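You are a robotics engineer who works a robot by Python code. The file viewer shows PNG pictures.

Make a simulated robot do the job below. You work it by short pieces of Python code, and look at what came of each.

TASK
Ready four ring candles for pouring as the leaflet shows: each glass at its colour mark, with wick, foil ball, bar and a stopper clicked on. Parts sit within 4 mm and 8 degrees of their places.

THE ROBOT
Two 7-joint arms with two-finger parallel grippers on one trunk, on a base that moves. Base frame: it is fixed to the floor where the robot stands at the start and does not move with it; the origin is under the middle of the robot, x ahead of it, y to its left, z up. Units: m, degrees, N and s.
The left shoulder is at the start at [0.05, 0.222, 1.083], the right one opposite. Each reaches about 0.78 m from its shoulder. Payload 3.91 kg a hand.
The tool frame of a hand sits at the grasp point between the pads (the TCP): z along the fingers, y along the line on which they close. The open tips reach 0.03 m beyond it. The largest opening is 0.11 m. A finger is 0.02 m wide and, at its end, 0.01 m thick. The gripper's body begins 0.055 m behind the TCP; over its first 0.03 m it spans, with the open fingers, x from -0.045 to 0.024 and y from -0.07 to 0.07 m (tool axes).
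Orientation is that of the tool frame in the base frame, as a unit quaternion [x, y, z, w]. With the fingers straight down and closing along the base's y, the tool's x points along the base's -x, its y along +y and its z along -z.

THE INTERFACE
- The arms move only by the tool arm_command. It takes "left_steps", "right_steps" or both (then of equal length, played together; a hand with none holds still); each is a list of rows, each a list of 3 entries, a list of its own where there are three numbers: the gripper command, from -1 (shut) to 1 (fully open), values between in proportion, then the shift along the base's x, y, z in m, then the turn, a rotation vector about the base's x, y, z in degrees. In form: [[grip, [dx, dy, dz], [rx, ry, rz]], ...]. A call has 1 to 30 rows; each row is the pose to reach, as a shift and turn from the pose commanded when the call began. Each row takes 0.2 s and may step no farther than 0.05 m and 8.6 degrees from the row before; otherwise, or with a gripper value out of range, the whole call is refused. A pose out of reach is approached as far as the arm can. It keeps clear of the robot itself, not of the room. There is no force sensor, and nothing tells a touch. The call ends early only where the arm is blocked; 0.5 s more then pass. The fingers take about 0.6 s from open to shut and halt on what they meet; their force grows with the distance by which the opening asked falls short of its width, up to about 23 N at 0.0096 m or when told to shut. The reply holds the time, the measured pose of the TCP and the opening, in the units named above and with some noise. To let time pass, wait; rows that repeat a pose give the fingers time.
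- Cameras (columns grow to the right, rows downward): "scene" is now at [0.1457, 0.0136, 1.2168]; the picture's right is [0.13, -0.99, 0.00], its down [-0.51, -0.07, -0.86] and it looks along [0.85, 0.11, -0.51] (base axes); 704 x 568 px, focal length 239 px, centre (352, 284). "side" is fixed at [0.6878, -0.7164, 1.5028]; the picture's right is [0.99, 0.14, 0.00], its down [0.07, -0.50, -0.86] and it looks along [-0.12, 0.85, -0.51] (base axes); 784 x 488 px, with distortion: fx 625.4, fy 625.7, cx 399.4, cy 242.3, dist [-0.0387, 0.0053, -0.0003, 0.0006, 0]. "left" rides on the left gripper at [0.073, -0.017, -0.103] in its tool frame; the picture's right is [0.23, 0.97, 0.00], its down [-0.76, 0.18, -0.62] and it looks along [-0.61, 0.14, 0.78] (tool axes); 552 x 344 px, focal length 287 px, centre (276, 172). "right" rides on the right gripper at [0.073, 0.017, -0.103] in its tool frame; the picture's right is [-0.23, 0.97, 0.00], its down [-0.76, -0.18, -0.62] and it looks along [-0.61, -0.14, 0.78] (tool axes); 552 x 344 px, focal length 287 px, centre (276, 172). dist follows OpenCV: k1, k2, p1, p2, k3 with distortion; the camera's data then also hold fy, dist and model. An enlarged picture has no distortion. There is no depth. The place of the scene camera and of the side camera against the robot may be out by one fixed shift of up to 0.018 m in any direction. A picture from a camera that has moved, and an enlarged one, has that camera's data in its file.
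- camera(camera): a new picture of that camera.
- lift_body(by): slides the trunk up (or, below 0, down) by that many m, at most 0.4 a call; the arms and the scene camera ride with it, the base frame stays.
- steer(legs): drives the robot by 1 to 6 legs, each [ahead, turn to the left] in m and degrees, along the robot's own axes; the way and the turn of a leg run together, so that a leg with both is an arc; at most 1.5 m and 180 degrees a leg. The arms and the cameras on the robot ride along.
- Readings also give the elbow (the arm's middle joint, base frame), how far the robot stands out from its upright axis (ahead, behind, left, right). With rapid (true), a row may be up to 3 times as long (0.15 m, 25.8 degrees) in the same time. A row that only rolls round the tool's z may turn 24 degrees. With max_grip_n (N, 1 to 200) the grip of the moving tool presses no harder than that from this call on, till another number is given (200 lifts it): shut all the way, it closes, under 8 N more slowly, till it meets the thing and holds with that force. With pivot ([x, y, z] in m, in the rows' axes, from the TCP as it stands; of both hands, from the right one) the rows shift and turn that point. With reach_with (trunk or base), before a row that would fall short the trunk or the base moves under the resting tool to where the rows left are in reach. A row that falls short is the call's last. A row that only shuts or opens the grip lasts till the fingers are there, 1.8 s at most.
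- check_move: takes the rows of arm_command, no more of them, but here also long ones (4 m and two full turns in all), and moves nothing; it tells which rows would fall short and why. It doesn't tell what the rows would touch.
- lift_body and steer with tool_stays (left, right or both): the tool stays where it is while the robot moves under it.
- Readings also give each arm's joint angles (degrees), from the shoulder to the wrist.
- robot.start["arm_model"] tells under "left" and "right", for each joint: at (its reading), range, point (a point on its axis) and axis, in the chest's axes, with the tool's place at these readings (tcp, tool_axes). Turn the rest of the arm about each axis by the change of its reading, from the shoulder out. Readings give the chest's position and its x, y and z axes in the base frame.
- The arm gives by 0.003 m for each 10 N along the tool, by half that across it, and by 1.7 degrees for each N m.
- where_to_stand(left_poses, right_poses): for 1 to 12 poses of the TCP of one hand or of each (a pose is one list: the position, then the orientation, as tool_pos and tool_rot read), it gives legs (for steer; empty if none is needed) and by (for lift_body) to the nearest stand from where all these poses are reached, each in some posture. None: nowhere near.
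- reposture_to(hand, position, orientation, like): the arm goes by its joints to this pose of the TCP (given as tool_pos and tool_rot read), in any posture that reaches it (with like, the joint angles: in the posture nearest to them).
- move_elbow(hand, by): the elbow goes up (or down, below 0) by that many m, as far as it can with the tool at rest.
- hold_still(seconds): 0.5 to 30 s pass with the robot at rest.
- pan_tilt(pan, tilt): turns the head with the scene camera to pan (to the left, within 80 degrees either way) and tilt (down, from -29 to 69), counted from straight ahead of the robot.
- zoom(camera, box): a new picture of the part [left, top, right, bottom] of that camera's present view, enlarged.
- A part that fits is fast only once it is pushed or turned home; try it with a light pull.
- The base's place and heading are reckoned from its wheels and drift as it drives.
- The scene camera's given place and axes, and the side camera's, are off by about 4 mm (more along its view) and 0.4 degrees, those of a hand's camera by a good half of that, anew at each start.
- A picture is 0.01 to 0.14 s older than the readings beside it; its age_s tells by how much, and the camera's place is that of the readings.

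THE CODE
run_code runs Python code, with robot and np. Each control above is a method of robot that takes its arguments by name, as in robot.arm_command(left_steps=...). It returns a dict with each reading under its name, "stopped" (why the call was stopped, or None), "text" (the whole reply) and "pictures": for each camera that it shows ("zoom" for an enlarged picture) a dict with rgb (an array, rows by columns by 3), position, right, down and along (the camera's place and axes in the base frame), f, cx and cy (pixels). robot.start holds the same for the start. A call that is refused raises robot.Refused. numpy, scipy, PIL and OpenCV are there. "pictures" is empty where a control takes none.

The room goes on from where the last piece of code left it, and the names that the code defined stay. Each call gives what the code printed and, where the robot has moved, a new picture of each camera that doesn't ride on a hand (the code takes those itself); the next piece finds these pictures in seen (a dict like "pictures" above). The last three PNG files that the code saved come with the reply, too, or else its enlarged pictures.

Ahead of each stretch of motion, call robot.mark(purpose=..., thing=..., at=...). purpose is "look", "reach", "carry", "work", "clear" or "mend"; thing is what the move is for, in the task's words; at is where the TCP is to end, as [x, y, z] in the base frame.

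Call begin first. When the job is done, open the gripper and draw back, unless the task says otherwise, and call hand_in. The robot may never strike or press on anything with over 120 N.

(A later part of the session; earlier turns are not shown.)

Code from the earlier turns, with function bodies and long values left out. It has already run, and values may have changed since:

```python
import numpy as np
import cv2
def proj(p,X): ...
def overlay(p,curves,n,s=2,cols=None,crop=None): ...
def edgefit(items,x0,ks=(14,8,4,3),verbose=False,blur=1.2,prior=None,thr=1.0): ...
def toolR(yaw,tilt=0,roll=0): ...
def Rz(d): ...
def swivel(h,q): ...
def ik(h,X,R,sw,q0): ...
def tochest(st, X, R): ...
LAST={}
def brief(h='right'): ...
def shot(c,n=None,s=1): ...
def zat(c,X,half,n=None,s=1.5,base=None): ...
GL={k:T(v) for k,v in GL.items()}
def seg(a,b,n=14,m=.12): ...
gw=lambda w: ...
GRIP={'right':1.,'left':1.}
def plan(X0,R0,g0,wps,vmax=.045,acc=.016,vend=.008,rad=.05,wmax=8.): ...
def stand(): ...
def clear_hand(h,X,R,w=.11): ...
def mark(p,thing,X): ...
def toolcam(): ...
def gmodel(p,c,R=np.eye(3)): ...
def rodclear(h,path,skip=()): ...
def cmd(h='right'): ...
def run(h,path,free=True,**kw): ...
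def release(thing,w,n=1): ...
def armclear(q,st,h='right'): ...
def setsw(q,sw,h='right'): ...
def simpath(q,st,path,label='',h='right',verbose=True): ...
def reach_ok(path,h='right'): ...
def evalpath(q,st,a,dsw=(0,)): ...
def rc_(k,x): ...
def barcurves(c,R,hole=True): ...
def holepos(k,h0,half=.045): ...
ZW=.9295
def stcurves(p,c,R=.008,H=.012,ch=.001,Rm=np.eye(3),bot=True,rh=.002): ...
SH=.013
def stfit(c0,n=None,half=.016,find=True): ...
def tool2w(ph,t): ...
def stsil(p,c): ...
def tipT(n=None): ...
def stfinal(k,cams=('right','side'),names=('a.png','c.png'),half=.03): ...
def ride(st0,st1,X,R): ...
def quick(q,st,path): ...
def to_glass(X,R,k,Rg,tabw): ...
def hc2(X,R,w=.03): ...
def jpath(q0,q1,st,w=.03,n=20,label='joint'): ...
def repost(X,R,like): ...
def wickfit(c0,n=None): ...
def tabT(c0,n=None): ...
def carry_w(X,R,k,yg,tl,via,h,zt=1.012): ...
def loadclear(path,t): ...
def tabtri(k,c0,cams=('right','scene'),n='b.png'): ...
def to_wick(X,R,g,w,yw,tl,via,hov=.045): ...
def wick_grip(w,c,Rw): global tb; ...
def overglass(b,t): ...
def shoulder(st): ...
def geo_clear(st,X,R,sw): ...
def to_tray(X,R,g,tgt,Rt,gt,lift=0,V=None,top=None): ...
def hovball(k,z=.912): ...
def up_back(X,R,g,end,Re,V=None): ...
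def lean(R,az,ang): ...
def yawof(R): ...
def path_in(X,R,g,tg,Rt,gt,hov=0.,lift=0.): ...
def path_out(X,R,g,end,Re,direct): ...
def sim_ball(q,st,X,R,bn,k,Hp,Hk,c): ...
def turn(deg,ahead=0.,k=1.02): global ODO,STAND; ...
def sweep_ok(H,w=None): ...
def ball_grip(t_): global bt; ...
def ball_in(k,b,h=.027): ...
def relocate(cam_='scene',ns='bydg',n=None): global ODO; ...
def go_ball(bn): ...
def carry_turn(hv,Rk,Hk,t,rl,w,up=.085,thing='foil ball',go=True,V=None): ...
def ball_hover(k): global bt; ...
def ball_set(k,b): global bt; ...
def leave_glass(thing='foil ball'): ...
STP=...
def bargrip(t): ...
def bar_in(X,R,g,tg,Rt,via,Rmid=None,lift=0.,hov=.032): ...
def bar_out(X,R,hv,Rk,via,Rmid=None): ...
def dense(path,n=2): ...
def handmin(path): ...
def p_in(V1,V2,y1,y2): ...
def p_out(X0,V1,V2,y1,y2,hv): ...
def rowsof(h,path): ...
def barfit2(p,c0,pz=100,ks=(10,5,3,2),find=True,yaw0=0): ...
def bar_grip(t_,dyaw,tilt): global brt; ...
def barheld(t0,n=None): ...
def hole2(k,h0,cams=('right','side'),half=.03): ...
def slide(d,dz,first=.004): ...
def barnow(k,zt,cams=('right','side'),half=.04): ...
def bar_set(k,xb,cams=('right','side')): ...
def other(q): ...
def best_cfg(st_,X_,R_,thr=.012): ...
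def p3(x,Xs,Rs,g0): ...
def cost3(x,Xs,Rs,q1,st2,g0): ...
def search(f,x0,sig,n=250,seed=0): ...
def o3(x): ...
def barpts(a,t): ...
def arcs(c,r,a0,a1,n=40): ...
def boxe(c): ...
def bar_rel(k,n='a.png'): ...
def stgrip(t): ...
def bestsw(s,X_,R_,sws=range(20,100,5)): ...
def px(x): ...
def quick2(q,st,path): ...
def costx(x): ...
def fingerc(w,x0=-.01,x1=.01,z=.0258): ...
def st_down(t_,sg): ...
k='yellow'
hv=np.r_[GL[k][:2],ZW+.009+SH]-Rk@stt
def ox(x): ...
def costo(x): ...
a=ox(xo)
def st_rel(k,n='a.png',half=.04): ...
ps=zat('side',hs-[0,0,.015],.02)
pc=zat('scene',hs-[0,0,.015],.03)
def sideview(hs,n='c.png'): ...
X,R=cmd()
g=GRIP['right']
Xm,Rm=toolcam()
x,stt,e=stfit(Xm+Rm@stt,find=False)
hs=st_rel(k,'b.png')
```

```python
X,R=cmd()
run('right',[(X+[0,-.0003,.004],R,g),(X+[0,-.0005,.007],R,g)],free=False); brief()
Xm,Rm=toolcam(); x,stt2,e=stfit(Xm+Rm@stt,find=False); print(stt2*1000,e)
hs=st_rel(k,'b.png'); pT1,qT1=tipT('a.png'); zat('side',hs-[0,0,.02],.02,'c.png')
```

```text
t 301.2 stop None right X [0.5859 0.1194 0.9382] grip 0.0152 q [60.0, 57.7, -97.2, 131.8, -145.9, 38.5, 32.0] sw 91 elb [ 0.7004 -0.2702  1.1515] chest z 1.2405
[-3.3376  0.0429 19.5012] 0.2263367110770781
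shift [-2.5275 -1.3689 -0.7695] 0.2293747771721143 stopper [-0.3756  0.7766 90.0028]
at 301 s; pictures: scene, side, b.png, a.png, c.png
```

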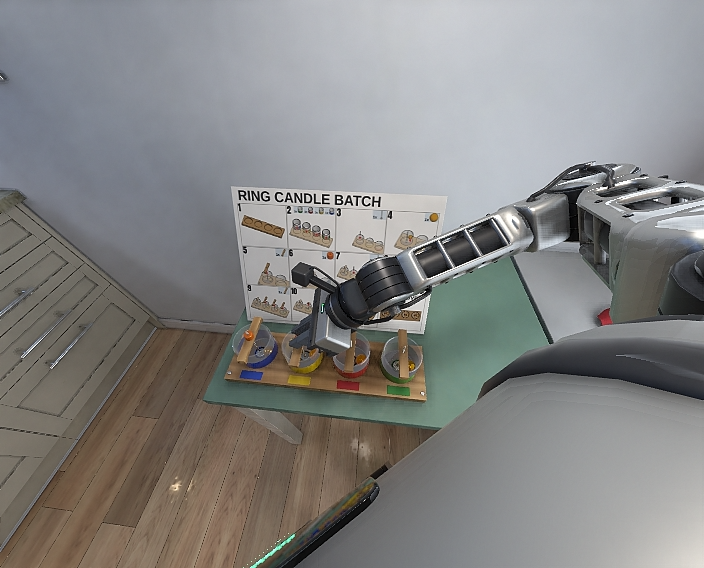

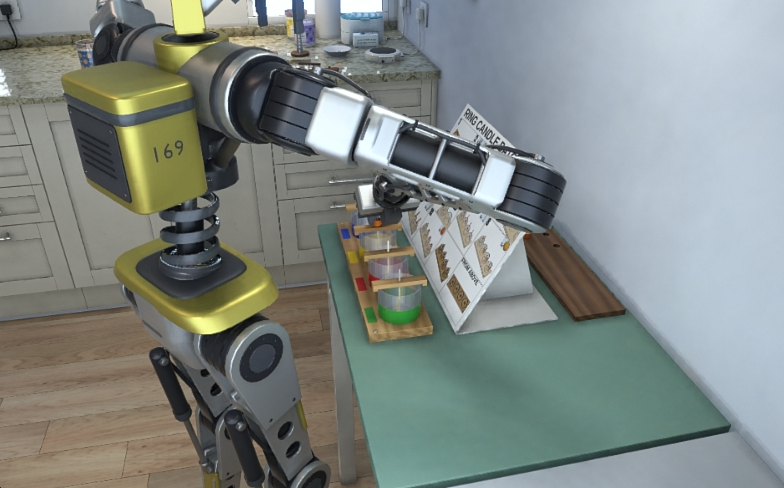

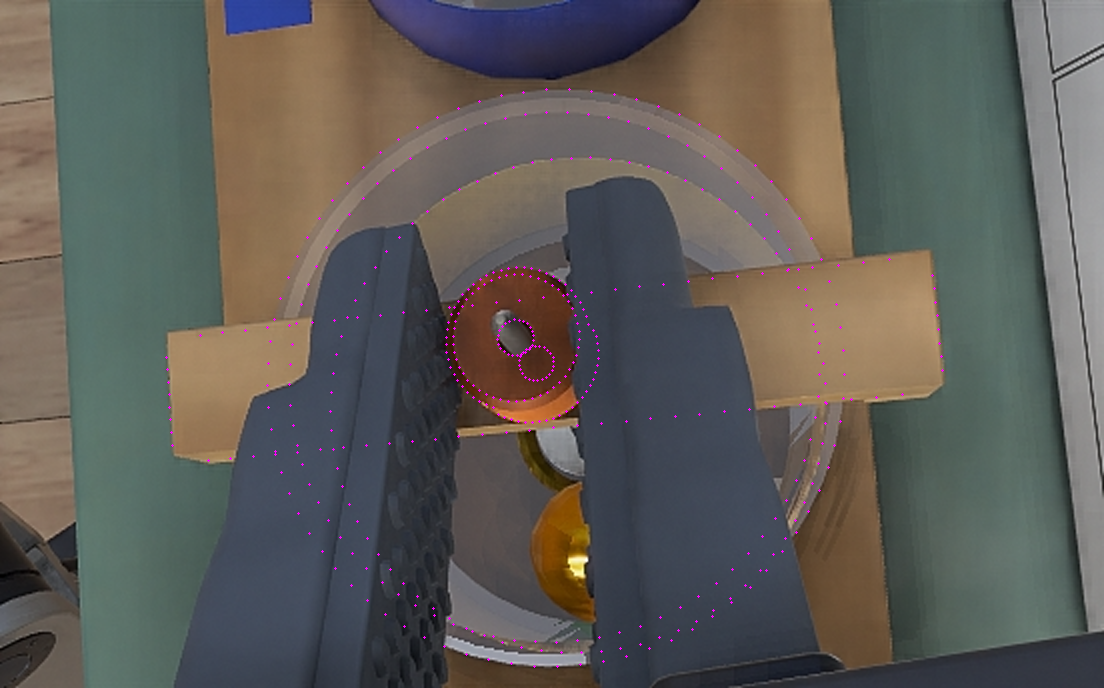

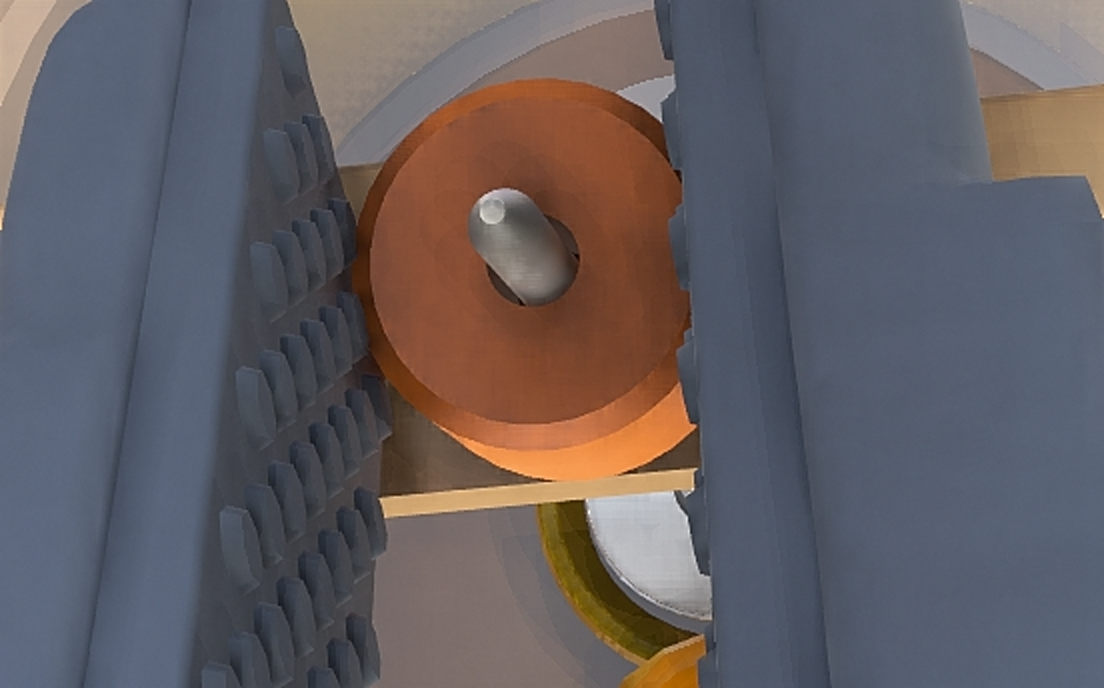

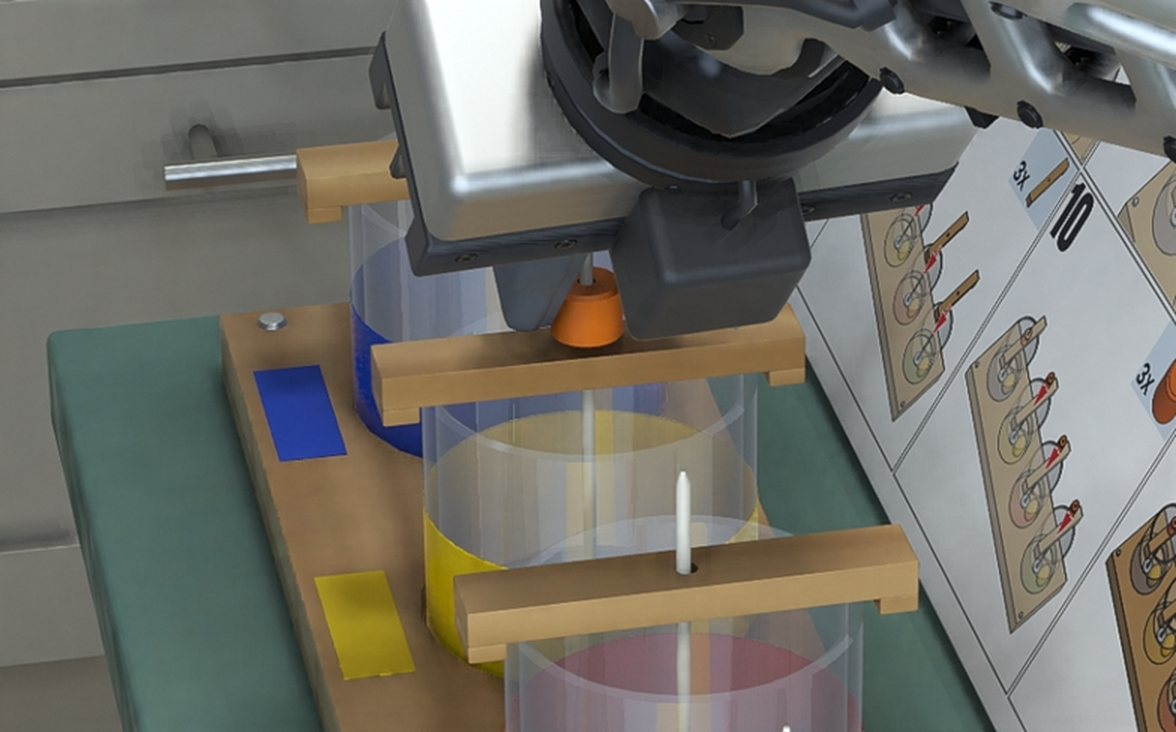

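```python
def tabpic(k,n):
    ct=GL[k]+[0,0,.0065]; pc=zat('scene',ct,.012); u,v=proj(pc,ct)[0]; s=pc['f']/np.linalg.norm(ct-pc['position'])*.022
    im=pc['rgb'][int(v-s):int(v+s),int(u-s):int(u+s)]; im=cv2.resize(im,(700,700),interpolation=cv2.INTER_CUBIC); cv2.imwrite(n,im[...,::-1]); return im
tA=tabpic(k,'a.png')
tB=tabpic('red','b.png')
```

```text
at 301 s; pictures: a.png, b.png
```

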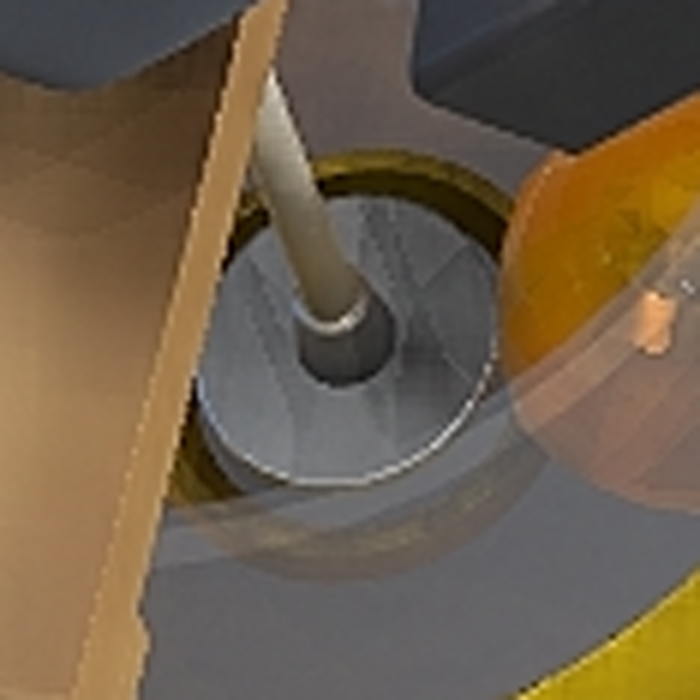

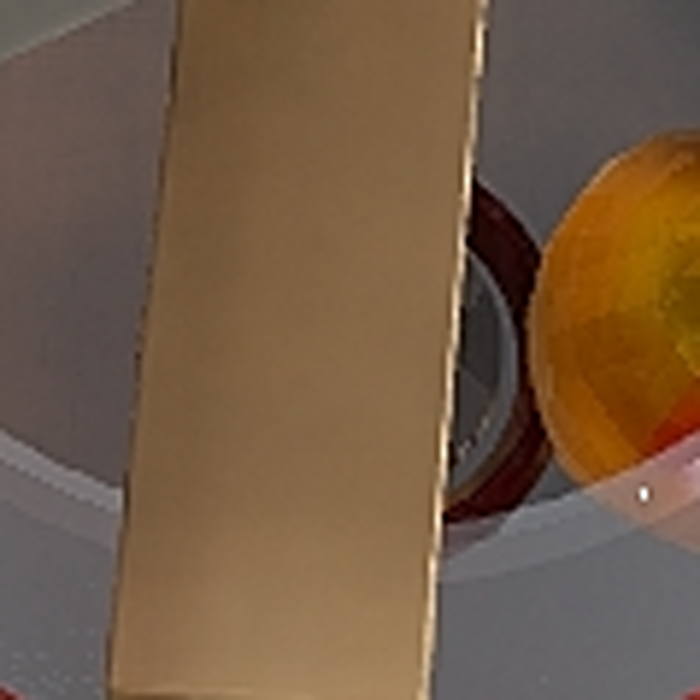

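```python
X,R=cmd()
run('right',[(X+[0,-.0003,-.002],R,g),(X+[0,-.0004,-.0032],R,g)],free=False); brief()
tC=tabpic(k,'a.png'); cv2.imwrite('a.png',np.hstack([tA,tC])[...,::-1])
hs=st_rel(k,'b.png'); tipT('c.png')
```

```text
t 302.0 stop None right X [0.5854 0.1194 0.9346] grip 0.0152 q [59.4, 57.8, -97.3, 131.4, -146.4, 38.0, 31.9] sw 91 elb [ 0.6967 -0.27    1.1465] chest z 1.2406
shift [-2.0724 -1.8288 -0.4382] 0.22140849210533908 stopper [-0.0593  0.06   87.1738]
at 302 s; pictures: scene, side, a.png, b.png, c.png
```

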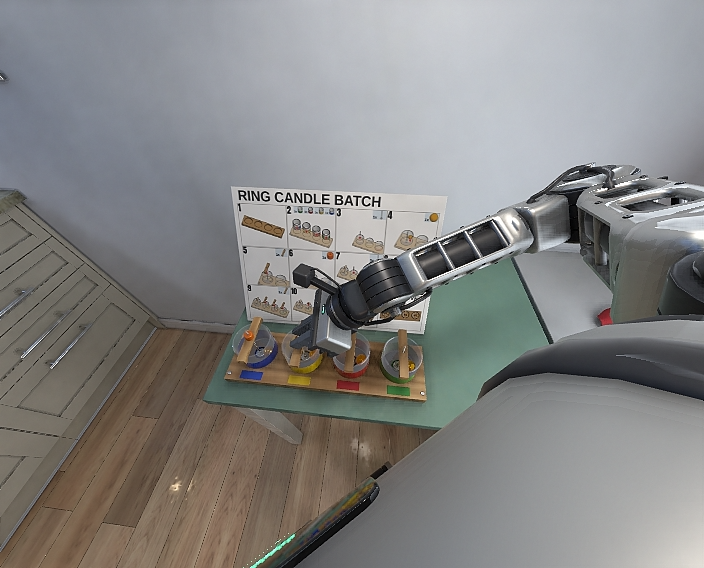

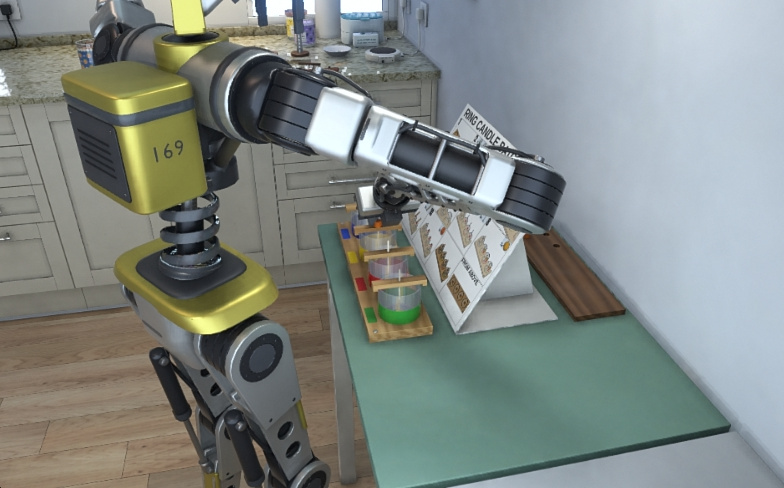

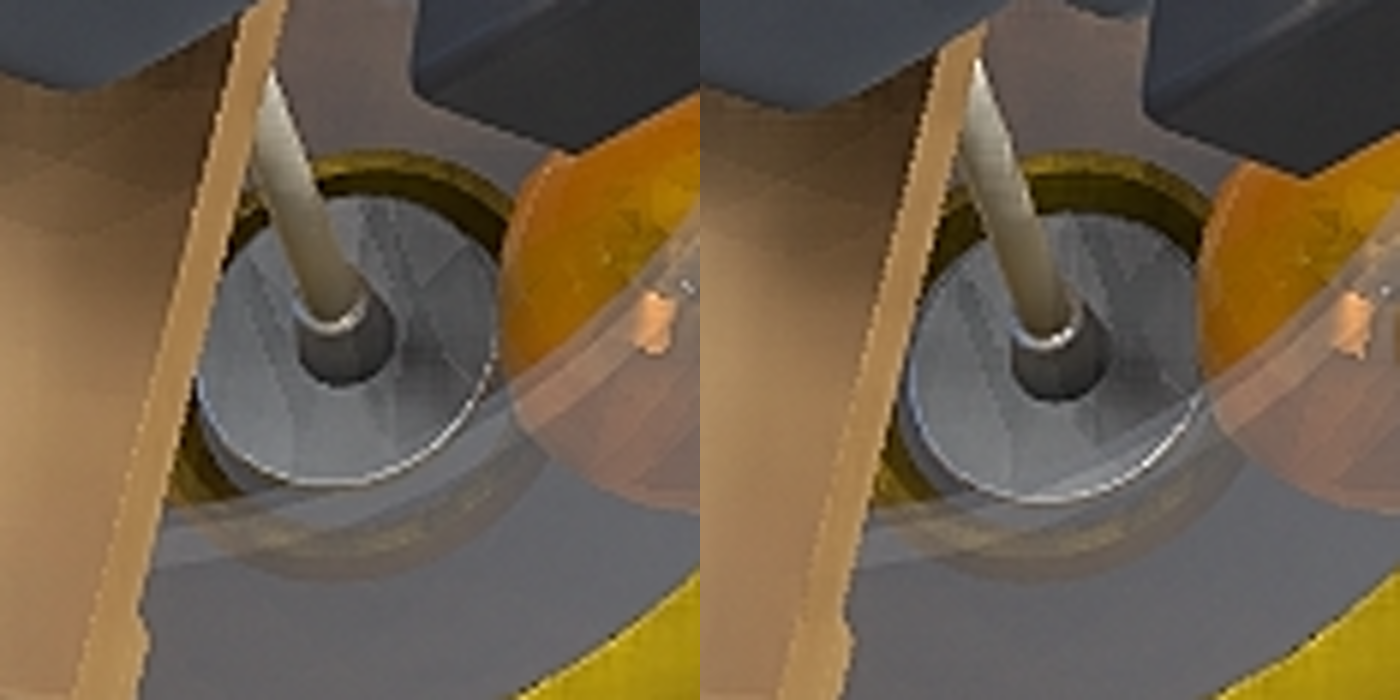

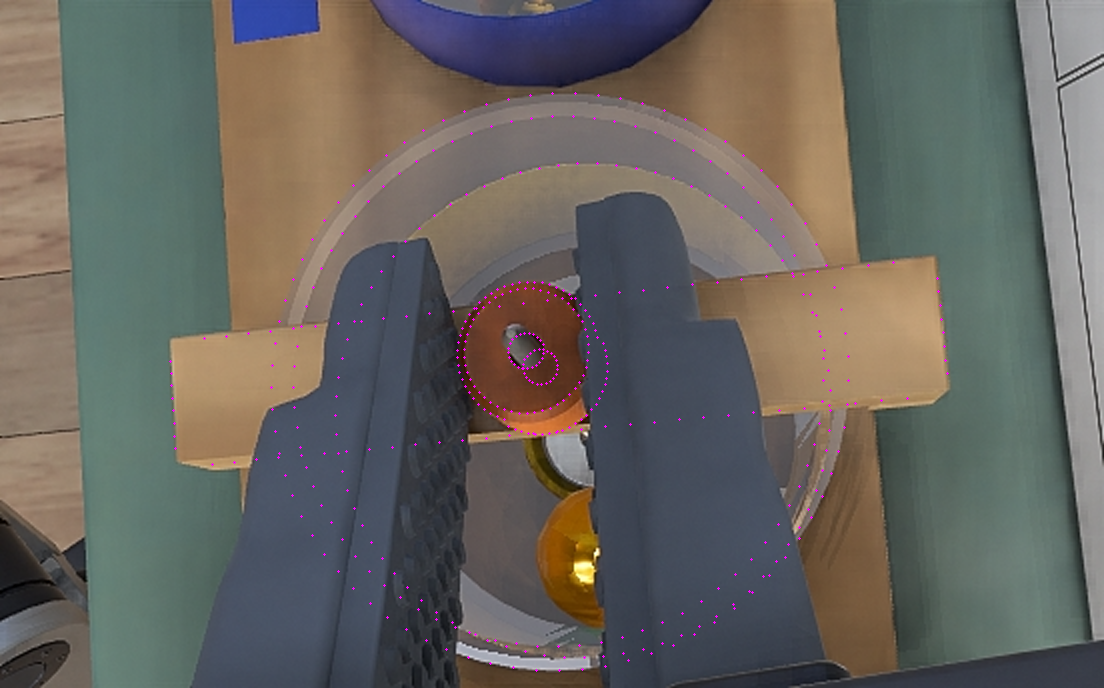

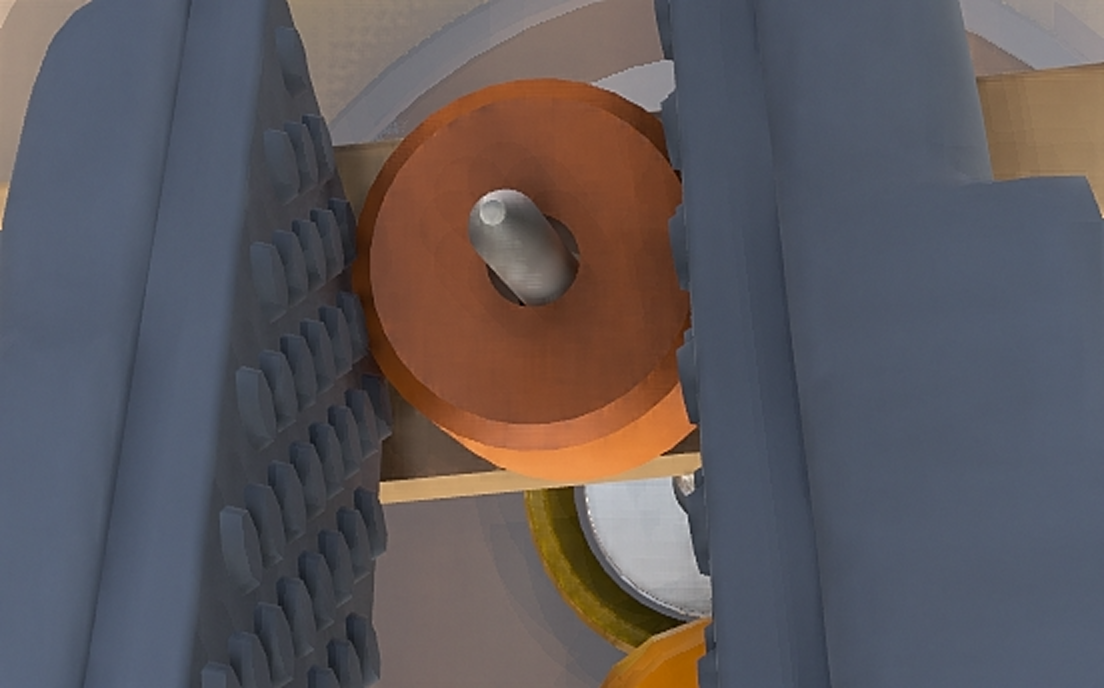

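```python
release('stopper',.032,2); brief()
st=stand()
def stgrip(t):
    a=np.radians(abs(t)); up=np.interp(abs(t),[0,15,43],[.0097,.0097,.0082]); hz=np.interp(abs(t),[0,15,30,43],[.0087,.006,.002,.0005])
    return np.array([np.sign(t or 1)*(.0087-up*np.sin(a)-hz*np.cos(a)),0,.0255-up*np.cos(a)+hz*np.sin(a)])
for nm in('st2','st3'):
  for H in ((62,66,70,74) if nm=='st2' else (68,72,76,80)):
    s=(st[0],st[1],H,st[3])
    for tl,az in((0,90),(8,150),(12,150),(12,130)):
        R_=toolR(az-180,-tl); X_=np.r_[STP[nm][:2],.846]-R_@stgrip(-tl)
        print(nm,H,tl,az,np.round(clear_hand('right',X_,R_,.032),3),best_cfg(s,X_,R_))
for kk in('red','green'):
  for H in (12,18,24,30,36,42,48):
    s=(st[0],st[1],H,st[3]); o=[]
    for yaw in(-85,-30,30):
        R_=toolR(yaw,-10); X_=np.r_[GL[kk][:2],ZW+.022]-R_@stgrip(-10); qq=ik('right',*tochest(s,X_,R_),80,np.array([90,40,-110,130,-110,70,30.])); o.append(None if qq is None else np.round(qq).astype(int).tolist())
    print(kk,H,o)
```

```text
t 302.8 stop None right X [0.5855 0.1192 0.9345] grip 0.032 q [59.4, 57.8, -97.2, 131.4, -146.5, 38.0, 31.9] sw 91 elb [ 0.6953 -0.268   1.148 ] chest z 1.2406
st2 62 0 90 [0.049 0.038] F1   6@45 - [  94.   57. -142.]
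st2 62 8 150 [0.063 0.034] F1  13@45 45-45 [  90.   58. -139.]
st2 62 12 150 [0.068 0.021] F1  16@40 40-45 [  90.   56. -143.]
st2 62 12 130 [0.076 0.021] F1  14@45 45-45 [  91.   60. -140.]
st2 66 0 90 [0.049 0.038] F1   7@50 - [  93.   66. -137.]
st2 66 8 150 [0.063 0.034] F1  17@45 45-50 [  93.   64. -142.]
st2 66 12 150 [0.068 0.021] F1  18@45 45-50 [  90.   64. -139.]
st2 66 12 130 [0.076 0.021] F1  17@45 45-50 [  94.   67. -142.]
st2 70 0 90 [0.049 0.038] F1   9@50 - [  97.   72. -141.]
st2 70 8 150 [0.063 0.034] F1  16@50 50-55 [  91.   73. -136.]
st2 70 12 150 [0.068 0.021] F1  21@45 45-55 [  93.   71. -142.]
st2 70 12 130 [0.076 0.021] F1  16@50 50-55 [  92.   76. -136.]
st2 74 0 90 [0.049 0.038] F1   7@55 - [  92.   81. -133.] | F2  16@25 25-25 [-64. 116.  -0.]
st2 74 8 150 [0.063 0.034] F1  18@50 50-55 [  95.   80. -140.]
st2 74 12 150 [0.068 0.021] F1  19@50 50-55 [  89.   80. -134.]
st2 74 12 130 [0.076 0.021] F1  18@50 50-55 [  97.   82. -142.]
st3 68 0 90 [0.05  0.038] F1   6@45 - [  93.   59. -141.]
st3 68 8 150 [0.063 0.034] F1  14@40 40-45 [  92.   58. -144.]
st3 68 12 150 [0.068 0.021] F1  15@40 40-45 [  89.   58. -142.]
st3 68 12 130 [0.077 0.021] F1  14@45 45-45 [  90.   62. -138.]
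st3 72 0 90 [0.05  0.038] F1   9@45 - [  96.   66. -144.]
st3 72 8 150 [0.063 0.034] F1  16@45 45-50 [  91.   66. -140.]
st3 72 12 150 [0.068 0.021] F1  19@40 40-50 [  91.   65. -144.]
st3 72 12 130 [0.077 0.021] F1  17@45 45-50 [  92.   69. -141.]
st3 76 0 90 [0.05  0.038] F1   8@50 - [  94.   74. -139.]
st3 76 8 150 [0.063 0.034] F1  19@45 45-55 [  95.   73. -143.]
st3 76 12 150 [0.068 0.021] F1  20@45 45-55 [  90.   73. -139.]
st3 76 12 130 [0.077 0.021] F1  19@45 45-55 [  96.   76. -145.]
st3 80 0 90 [0.05  0.038] F1   7@55 - [  87.   83. -128.]
st3 80 8 150 [0.063 0.034] F1  17@50 50-55 [  91.   81. -136.]
st3 80 12 150 [0.068 0.021] F1  21@45 45-55 [  94.   80. -143.]
st3 80 12 130 [0.077 0.021] F1  17@50 50-55 [  92.   84. -137.]
red 12 [[91, 26, -108, 120, -101, 65, 13], [90, 23, -107, 112, -88, 68, -51], [90, 16, -106, 106, -85, 78, -110]]
red 18 [[91, 33, -109, 125, -104, 65, 18], [90, 31, -108, 118, -91, 67, -46], [90, 24, -107, 112, -86, 77, -106]]
red 24 [[91, 40, -111, 130, -106, 65, 22], [91, 38, -109, 123, -93, 67, -42], [90, 31, -108, 117, -88, 76, -102]]
red 30 [[91, 47, -112, 135, -109, 65, 26], [91, 46, -110, 128, -95, 66, -39], [91, 39, -109, 122, -89, 75, -98]]
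red 36 [[92, 55, -114, 140, -112, 66, 29], [91, 54, -112, 133, -98, 66, -35], [91, 47, -110, 128, -91, 75, -94]]
red 42 [[92, 64, -117, 145, -116, 67, 32], [92, 63, -114, 138, -101, 66, -33], [91, 55, -112, 133, -93, 74, -91]]
red 48 [[93, 73, -120, 149, -119, 67, 33], [93, 73, -117, 143, -104, 66, -31], [92, 64, -114, 138, -96, 74, -89]]
green 12 [[91, 47, -111, 133, -104, 64, 5], [91, 43, -110, 125, -92, 69, -57], [91, 36, -109, 121, -90, 78, -113]]
green 18 [[92, 55, -113, 137, -107, 65, 8], [91, 51, -111, 131, -94, 68, -54], [91, 43, -110, 127, -91, 77, -110]]
green 24 [[92, 64, -116, 142, -111, 65, 11], [92, 60, -113, 136, -97, 68, -51], [91, 52, -111, 132, -93, 77, -107]]
green 30 [[93, 73, -119, 147, -114, 66, 12], [93, 69, -116, 140, -100, 68, -49], [92, 60, -113, 137, -95, 77, -104]]
green 36 [[96, 83, -124, 151, -117, 66, 12], [95, 79, -120, 145, -103, 68, -49], [93, 69, -116, 141, -98, 77, -102]]
green 42 [[86, 95, -117, 155, -121, 67, 10], [-156, 89, 128, 149, -105, 69, -49], [95, 79, -120, 146, -101, 77, -101]]
green 48 [[90, 109, -125, 158, -124, 67, 6], [87, 103, -117, 152, -108, 70, -52], [206, 89, -234, 150, -104, 78, -102]]
at 303 s; pictures: scene, side
```

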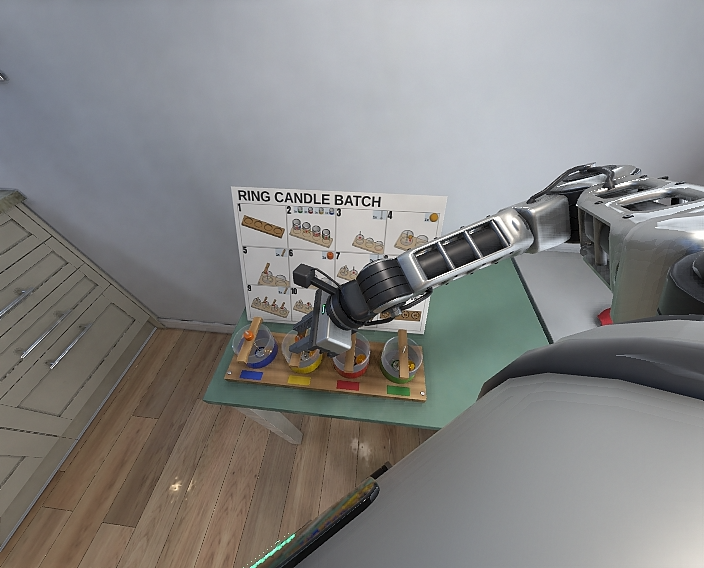

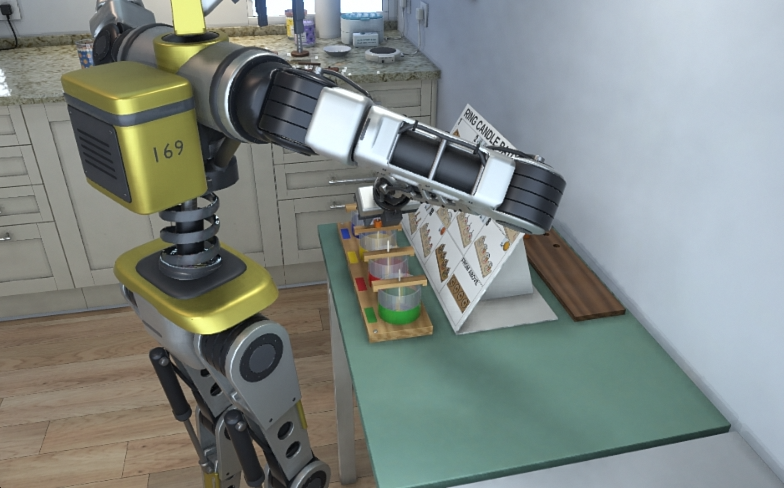

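```python
TL=-10; R2_=toolR(-30,TL); sg_=stgrip(TL); X2_=np.r_[STP['st2'][:2],.846]-R2_@sg_; hv2=X2_+[0,0,.03]; print(sg_,X2_)
st=stand(); q=np.array(LAST['right_joint angles']); X,R=cmd(); g=GRIP['right']
a_l=plan(X,R,g,[(X+[0,0,.04],R,None,.02),(X+[.005,.012,.11],toolR(-80,-15),None)],vend=.012)
q1,_,_=simpath(q,st,a_l,'lift'); print(rodclear('right',a_l))
for H in (66,69):
    st2=(st[0],st[1],H,st[3]); Xs,Rs=ride(st,st2,*a_l[-1][:2]); print(H,Xs,yawof(Rs))
    for sw in (swivel('right',q1),80,75,70,65):
        qq=setsw(q1,sw); a=path_in(Xs,Rs,g,X2_,R2_,g,hov=0); simpath(qq,st2,a,'sw%d'%sw)
    qb=ik('right',*tochest(st2,X2_,R2_),47,np.array([93,70,-142,50,-40,60,-20.])); print('bottom',np.round(qb))
    for zt,lr in((1.17,0),(1.17,8)):
        Xt=np.array([.915,X2_[1],zt]); Rt=lean(R2_,45,lr); up=plan(X2_,R2_,g,[(np.r_[X2_[:2],1.04],R2_,None,.03),(Xt,Rt,None)]); qt,_,_=simpath(qb,st2,up,'up'); jpath(q1,qt,st2,.032)
```

```text
[-0.0002  0.      0.0171] [0.914  0.1437 0.8629]
lift       n7 arm 0.103(r4) 0.219 hand 0.072 0.351 lim 8(J4 r1) sing 31 err 0.000 sw 89..91 end 89 [ 89.  42. -92. 128. -98.  75.  22.]
{'blue': np.float64(0.084), 'yellow': np.float64(0.012), 'red': np.float64(0.031), 'green': np.float64(0.1)}
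66 [0.4743 0.2749 1.0447] -49.79182475807465
sw89       n19 arm 0.002(r18) 0.034 hand 0.023 0.027 lim 14(J4 r2) sing 4 err 0.000 sw 66..100 end 66 [  69.   70. -101.   60.  -69.   61. -101.]
sw80       n19 arm 0.009(r18) 0.034 hand 0.023 0.027 lim 14(J4 r2) sing 4 err 0.000 sw 59..99 end 59 [  78.   69. -116.   60.  -62.   58. -103.]
sw75       n19 arm 0.012(r18) 0.034 hand 0.023 0.027 lim 14(J4 r2) sing 4 err 0.000 sw 55..98 end 55 [  82.   68. -123.   60.  -58.   56. -104.]
sw70       n19 arm 0.014(r18) 0.034 hand 0.023 0.027 lim 14(J4 r2) sing 5 err 0.000 sw 52..97 end 52 [  86.   67. -129.   60.  -55.   55. -105.]
sw65       n19 arm 0.016(r18) 0.034 hand 0.023 0.027 lim 10(J3 r15) sing 5 err 0.000 sw 48..96 end 48 [  89.   66. -135.   60.  -51.   53. -106.]
bottom [  90.   65. -137.   60.  -50.   53. -107.]
up         n10 arm 0.025(r0) 0.033 hand 0.026 0.026 lim 7(J3 r2) sing 13 err 0.000 sw 49..87 end 87 [ 139.   73. -133.   69.  -70.  100.  -91.]
joint arm 0.033 hand 0.006 zmin 1.045 tilt 15 mid [0.7434 0.2825 1.1042] {'blue': np.float64(0.108), 'yellow': np.float64(0.174), 'red': np.float64(0.242), 'green': np.float64(0.317)}
up         n10 arm 0.025(r0) 0.034 hand 0.026 0.027 lim 7(J3 r2) sing 10 err 0.000 sw 49..94 end 94 [ 143.   79. -130.   77.  -76.   96.  -88.]
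joint arm 0.052 hand 0.020 zmin 1.045 tilt 15 mid [0.7455 0.2822 1.1186] {'blue': np.float64(0.114), 'yellow': np.float64(0.178), 'red': np.float64(0.243), 'green': np.float64(0.317)}
69 [0.4589 0.2855 1.0447] -46.791824758074654
sw89       n20 arm 0.007(r19) 0.034 hand 0.019 0.027 lim 13(J4 r3) sing 0 err 0.000 sw 62..102 end 62 [  71.   74. -106.   63.  -66.   59. -102.]
sw80       n20 arm 0.013(r19) 0.034 hand 0.019 0.027 lim 13(J4 r3) sing 0 err 0.000 sw 56..102 end 56 [  81.   73. -121.   63.  -60.   56. -103.]
sw75       n20 arm 0.015(r19) 0.034 hand 0.019 0.027 lim 13(J4 r3) sing 0 err 0.000 sw 53..102 end 53 [  85.   72. -128.   63.  -57.   54. -104.]
sw70       n20 arm 0.017(r19) 0.034 hand 0.019 0.027 lim 12(J3 r17) sing 0 err 0.000 sw 50..102 end 50 [  89.   71. -134.   63.  -53.   53. -106.]
sw65       n20 arm 0.019(r19) 0.034 hand 0.019 0.027 lim 5(J3 r16) sing 0 err 0.000 sw 46..102 end 46 [  93.   70. -140.   63.  -50.   52. -107.]
bottom [  92.   70. -139.   63.  -50.   52. -107.]
up         n10 arm 0.027(r0) 0.033 hand 0.026 0.026 lim 6(J3 r1) sing 6 err 0.000 sw 50..96 end 96 [ 140.   80. -127.   71.  -76.  104.  -89.]
joint arm 0.033 hand 0.021 zmin 1.045 tilt 15 mid [0.7453 0.2986 1.1197] {'blue': np.float64(0.124), 'yellow': np.float64(0.193), 'red': np.float64(0.256), 'green': np.float64(0.33)}
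up         n10 arm 0.027(r0) 0.034 hand 0.026 0.027 lim 6(J3 r1) sing 3 err 0.000 sw 50..103 end 103 [ 142.   86. -124.   79.  -82.  101.  -87.]
joint arm 0.052 hand 0.034 zmin 1.045 tilt 15 mid [0.7463 0.2978 1.1327] {'blue': np.float64(0.128), 'yellow': np.float64(0.196), 'red': np.float64(0.256), 'green': np.float64(0.33)}
at 303 s; pictures: none, as the robot has not moved
```

```python
import io,contextlib
def silent(f,*a,**k):
    with contextlib.redirect_stdout(io.StringIO()): return f(*a,**k)
def over(x,Xb,Rb,hv,s,q0,swb):
    """top pose, its joints, and the descent from it"""
    Xt=np.array([x[0],Xb[1]+x[1],x[2]]); Rt=lean(toolR(x[3]*400,x[4]*200),0,x[5]*200); via=(np.array([x[6],Xb[1]+x[1]*.3,1.0]),toolR(x[7]*400,x[8]*200))
    qb=ik('right',*tochest(s,Xb,Rb),swb,np.array([93,70,-142,60,-50,52,-105.])); g=gw(.032)
    up=plan(Xb,Rb,g,[(hv+[0,0,.02],Rb,None,.02),(*via,None,.05),(Xt,Rt,None)]); qt=quick2(qb,s,up)[0]
    dn=plan(Xt,Rt,g,[(*via,None,.05),(hv+[0,0,.02],Rb,None,.02),(hv,Rb,None)],vend=.006); return Xt,Rt,qt,dn
def costv(x,Xb,Rb,hv,s,q0,swb):
    Xt,Rt,qt,dn=over(x,Xb,Rb,hv,s,q0,swb); qe,ac,lim,err,sg=quick2(qt,s,dn); hm=handmin([(Xt,Rt,dn[0][2])]+dn[:-3]); o=silent(jpath,q0,qt,s,.032,10); ja=min(a[3] for a in o); jh=min(a[4] for a in o)
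    c=len(dn)*.01+x[2]*.3+10*max(0,.022-ac)+10*max(0,.032-hm[0])+10*max(0,.028-hm[1])+10*max(0,.035-jh)+10*max(0,.03-ja)+.02*max(0,4-lim)+50*err+.02*max(0,9-min(sg,90-qt[1]))
    return c,(len(dn),ac,hm,ja,jh,lim,err,sg,np.round(qt),swivel('right',qe))
H2=67; st2=(st[0],st[1],H2,st[3])
xv,b=search(lambda x:costv(x,X2_,R2_,hv2,st2,q1,46),np.array([.915,0,1.175,-.1,-.05,.02,.915,-.09,-.04]),.012,n=120); print(np.round(xv,3),b)
Xt,Rt,qt,dn=over(xv,X2_,R2_,hv2,st2,q1,46); jpath(q1,qt,st2,.032); print(Xt,yawof(Rt),Rt[:,2]); print(np.round(evalpath(qt,st2,dn,(-4,0,4)),3))
```

```text
[ 0.908  0.012  1.19  -0.134 -0.062  0.025  0.91  -0.107 -0.052] (np.float64(0.5203147426123346), (9, np.float64(0.03437722503035372), array([0.0289, 0.0282]), np.float64(0.06092445874405887), np.float64(0.03487513020226281), np.float64(2.852799957617833), np.float64(1.1053550215235907e-09), np.float64(8.089479292775067), array([ 147.,   78., -133.,   77.,  -76.,   97.,  -62.]), np.float64(50.0417322279642)))
joint arm 0.061 hand 0.030 zmin 1.045 tilt 15 mid [0.7399 0.2909 1.1274] {'blue': np.float64(0.12), 'yellow': np.float64(0.185), 'red': np.float64(0.25), 'green': np.float64(0.322)}
[0.9081 0.156  1.1905] -52.85387086295632 [-0.0419  0.1742 -0.9838]
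[[  0.034   9.507   0.      0.     48.884 100.959  68.706]
 [  0.034   8.091   3.003   0.     50.159  99.828  69.25 ]
 [  0.032   6.92   12.228   0.     54.382  95.445  70.933]]
at 303 s; pictures: none, as the robot has not moved
```

```python
mark('clear','stopper',a_l[-1][0])
if reach_ok(a_l) and run('right',a_l):
    brief(); zat('side',GL['yellow']+[0,0,.07],.04,'c.png')
    if sweep_ok(H2):
        mark('reach','stopper',X2_); turn(H2-stand()[2]); relocate(ns='byd',n='b.png'); print(stand()); brief()
```

```text
t 304.6 stop None right X [0.5901 0.13   1.0445] grip 0.032 q [88.9, 41.7, -91.9, 127.8, -98.3, 74.6, 22.7] sw 89 elb [ 0.7337 -0.1717  1.2356] chest z 1.2429
sweep [0.129 0.356 0.086 0.19  0.086]
turned 29.900000000000006 None stand [ 0.2663 -0.0127 66.2898  1.2424]
{'b': 0.21, 'y': 0.52, 'd': 0.2}
{'b': 0.16, 'y': 0.48, 'd': 0.11}
odo [ 7.1932 -8.0859 -0.5435 32.241 ] rms 0.2720763703329988 stand [ 0.2658 -0.0142 66.1164  1.2424]
(np.float64(0.26579531121542926), np.float64(-0.014194685043321761), np.float64(66.11642110442696), np.float64(1.242356465660156))
t 306.6 stop None right X [0.4751 0.2738 1.0439] grip 0.032 q [88.8, 41.6, -92.0, 127.8, -98.5, 74.6, 22.8] sw 89 elb [0.7506 0.0838 1.2372] chest z 1.2429
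at 307 s; pictures: scene, side, c.png, b.png
```

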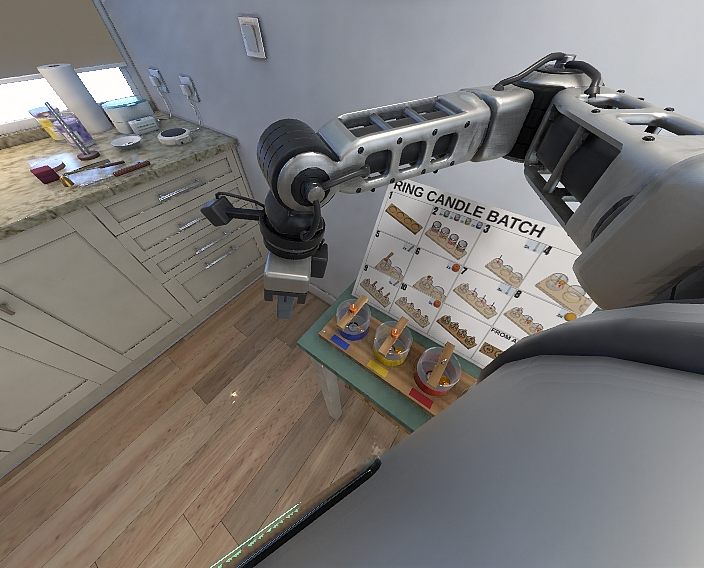

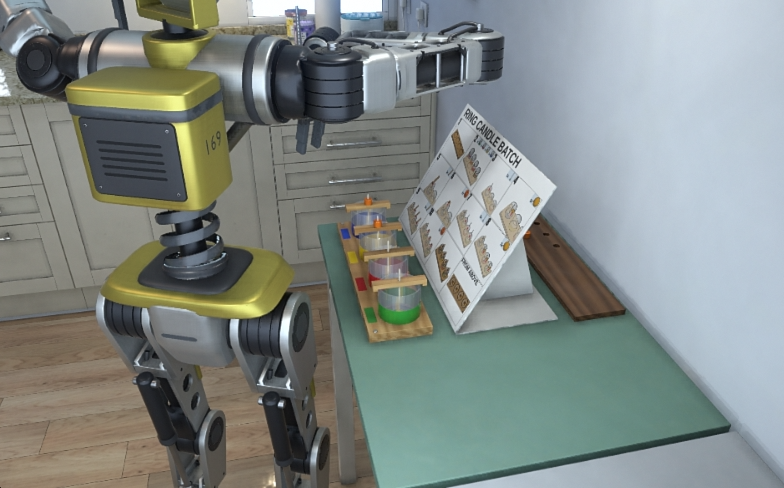

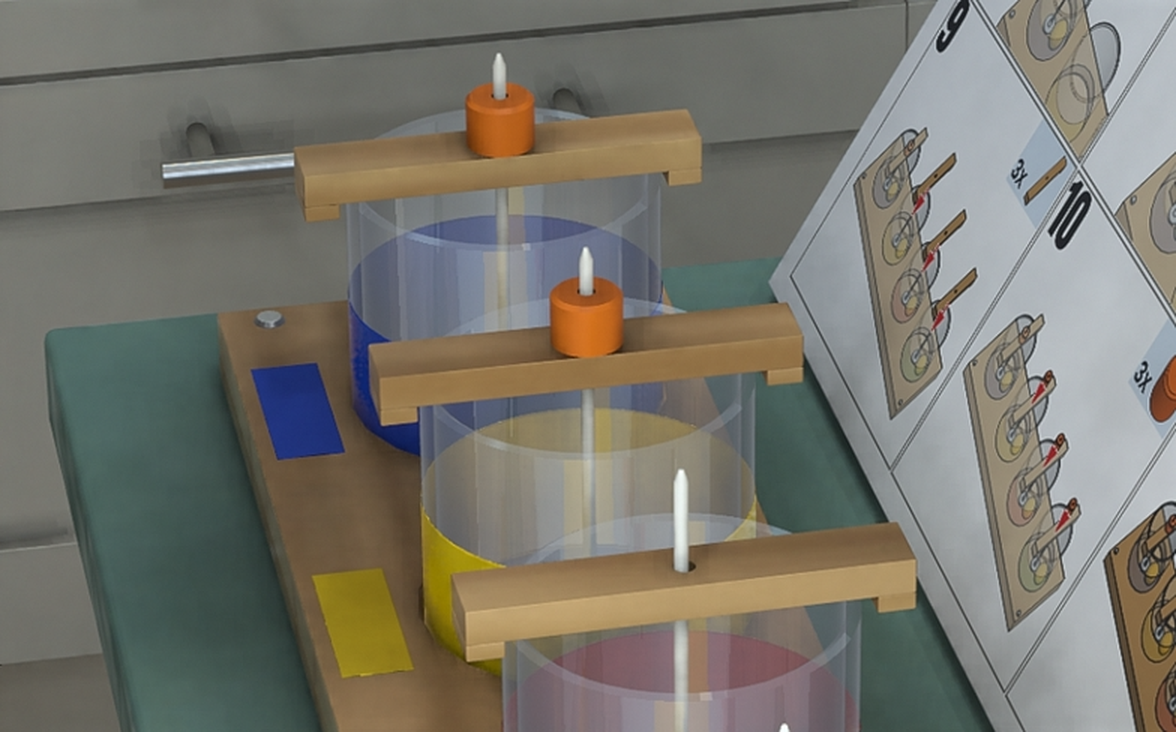

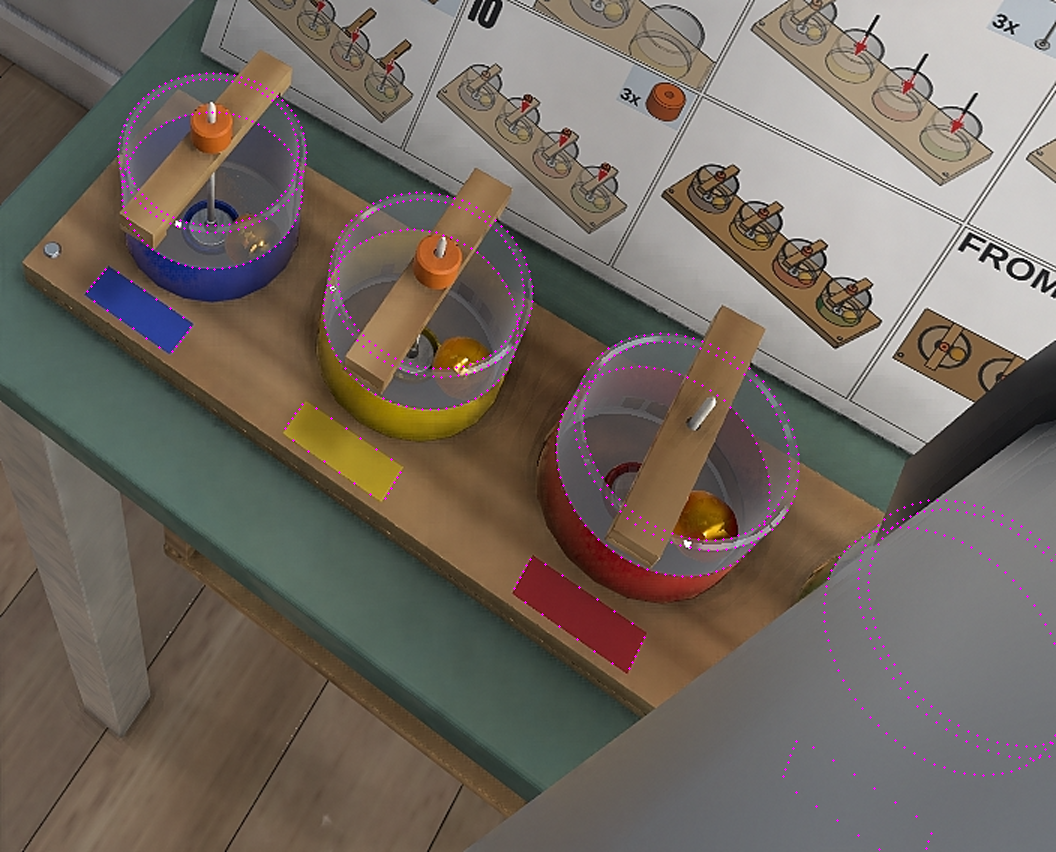

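```python
st=stand(); q=np.array(LAST['right_joint angles'])
def costv2(x,*a):
    c,o=costv(x,*a); return c+10*max(0,.045-o[4]),o
xv,b=search(lambda x:costv2(x,X2_,R2_,hv2,st,q,45.5),xv,.01,n=120,seed=5); print(np.round(xv,3),b)
Xt,Rt,qt,dn=over(xv,X2_,R2_,hv2,st,q,45.5); o=jpath(q,qt,st,.032); print(Xt,yawof(Rt),Rt[:,2]); print(np.round(evalpath(qt,st,dn,(-4,0,4)),3))
print(np.round([[*a_[0],a_[3],a_[4]] for a_ in o[::2]],3))
```

```text
[ 0.901  0.012  1.218 -0.133 -0.041  0.037  0.909 -0.103 -0.057] (np.float64(0.5261200901623623), (10, np.float64(0.0343772197257463), array([0.0284, 0.0281]), np.float64(0.08331191491702754), np.float64(0.045172692048520334), np.float64(2.771856827247035), np.float64(1.0090268139486162e-09), np.float64(10.472016621153344), array([ 150.,   73., -135.,   79.,  -77.,   99.,  -60.]), np.float64(49.206569060909956)))
joint arm 0.083 hand 0.039 zmin 1.044 tilt 15 mid [0.7372 0.2857 1.1332] {'blue': np.float64(0.115), 'yellow': np.float64(0.178), 'red': np.float64(0.243), 'green': np.float64(0.315)}
[0.9013 0.1552 1.2182] -52.42671770523908 [ 0.0401  0.1152 -0.9925]
[[ 0.034 11.665  0.009  0.    48.088 99.673 66.663]
 [ 0.034 10.474  2.912  0.    49.309 98.683 67.175]
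 [ 0.034  9.245  9.434  0.    52.329 95.941 68.383]]
[[0.475 0.272 1.044 0.089 0.221]
 [0.529 0.29  1.052 0.108 0.188]
 [0.584 0.3   1.067 0.126 0.148]
 [0.638 0.303 1.087 0.142 0.111]
 [0.689 0.298 1.109 0.156 0.077]
 [0.737 0.286 1.133 0.166 0.046]
 [0.78  0.267 1.157 0.173 0.045]
 [0.819 0.243 1.178 0.177 0.056]
 [0.851 0.216 1.196 0.155 0.075]
 [0.879 0.186 1.209 0.118 0.076]
 [0.901 0.155 1.218 0.083 0.05 ]]
at 307 s; pictures: none, as the robot has not moved
```

```python
repost(Xt,Rt,qt)
def go_down(x,Xb,Rb,hv):
    st=stand(); q=np.array(LAST['right_joint angles']); X,R=cmd(); via=(np.array([x[6],Xb[1]+x[1]*.3,1.0]),toolR(x[7]*400,x[8]*200))
    dn=plan(X,R,GRIP['right'],[(*via,None,.05),(hv+[0,0,.02],Rb,None,.02),(hv,Rb,None)],vend=.006); ev=evalpath(q,st,dn,(-4,0,4)); hm=handmin(dn); print(np.round(ev,3),hm)
    if ev[:,0].min()>.022 and ev[:,3].max()<.003 and hm.min()>.02 and q[1]<88 and reach_ok(dn):
        ok=run('right',dn); brief(); print(armclear(LAST['right_joint angles'],stand())); return ok
    print('held')
if go_down(xv,X2_,R2_,hv2):
    xs_,ts_,e_=stfit(STP['st2'],'a.png'); print(xs_,ts_,e_)
    shot('right','b.png',2); zat('side',np.array([.85,.1,1.08]),.16,'c.png')
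```

```text
t 309.7 stop None right X [0.9007 0.1551 1.2236] grip 0.032 q [147.0, 73.3, -129.9, 78.5, -78.6, 101.0, -60.0] sw 94 elb [ 0.7708 -0.1104  1.3169] chest z 1.2426
[[ 0.034 10.709  0.463  0.    48.22  99.65  66.934]
 [ 0.034  9.438  6.153  0.    50.821 97.432 68.006]
 [ 0.032  8.388 13.228  0.    54.318 93.939 69.337]] [0.0285 0.0274]
t 312.8 stop None right X [0.9154 0.1445 0.8926] grip 0.032 q [87.0, 70.2, -122.5, 63.4, -62.0, 60.1, -100.7] sw 59 elb [ 0.7866 -0.062   1.2253] chest z 1.2435
(np.float64(0.028448034699714103), np.float64(0.03313448472950069), array([ 0.7855, -0.0623,  1.2261]))
[0.9114 0.1473 0.8464] [-0.0047 -0.0013  0.0455] 0.2452238715001368
at 313 s; pictures: scene, side, a.png, b.png, c.png
```

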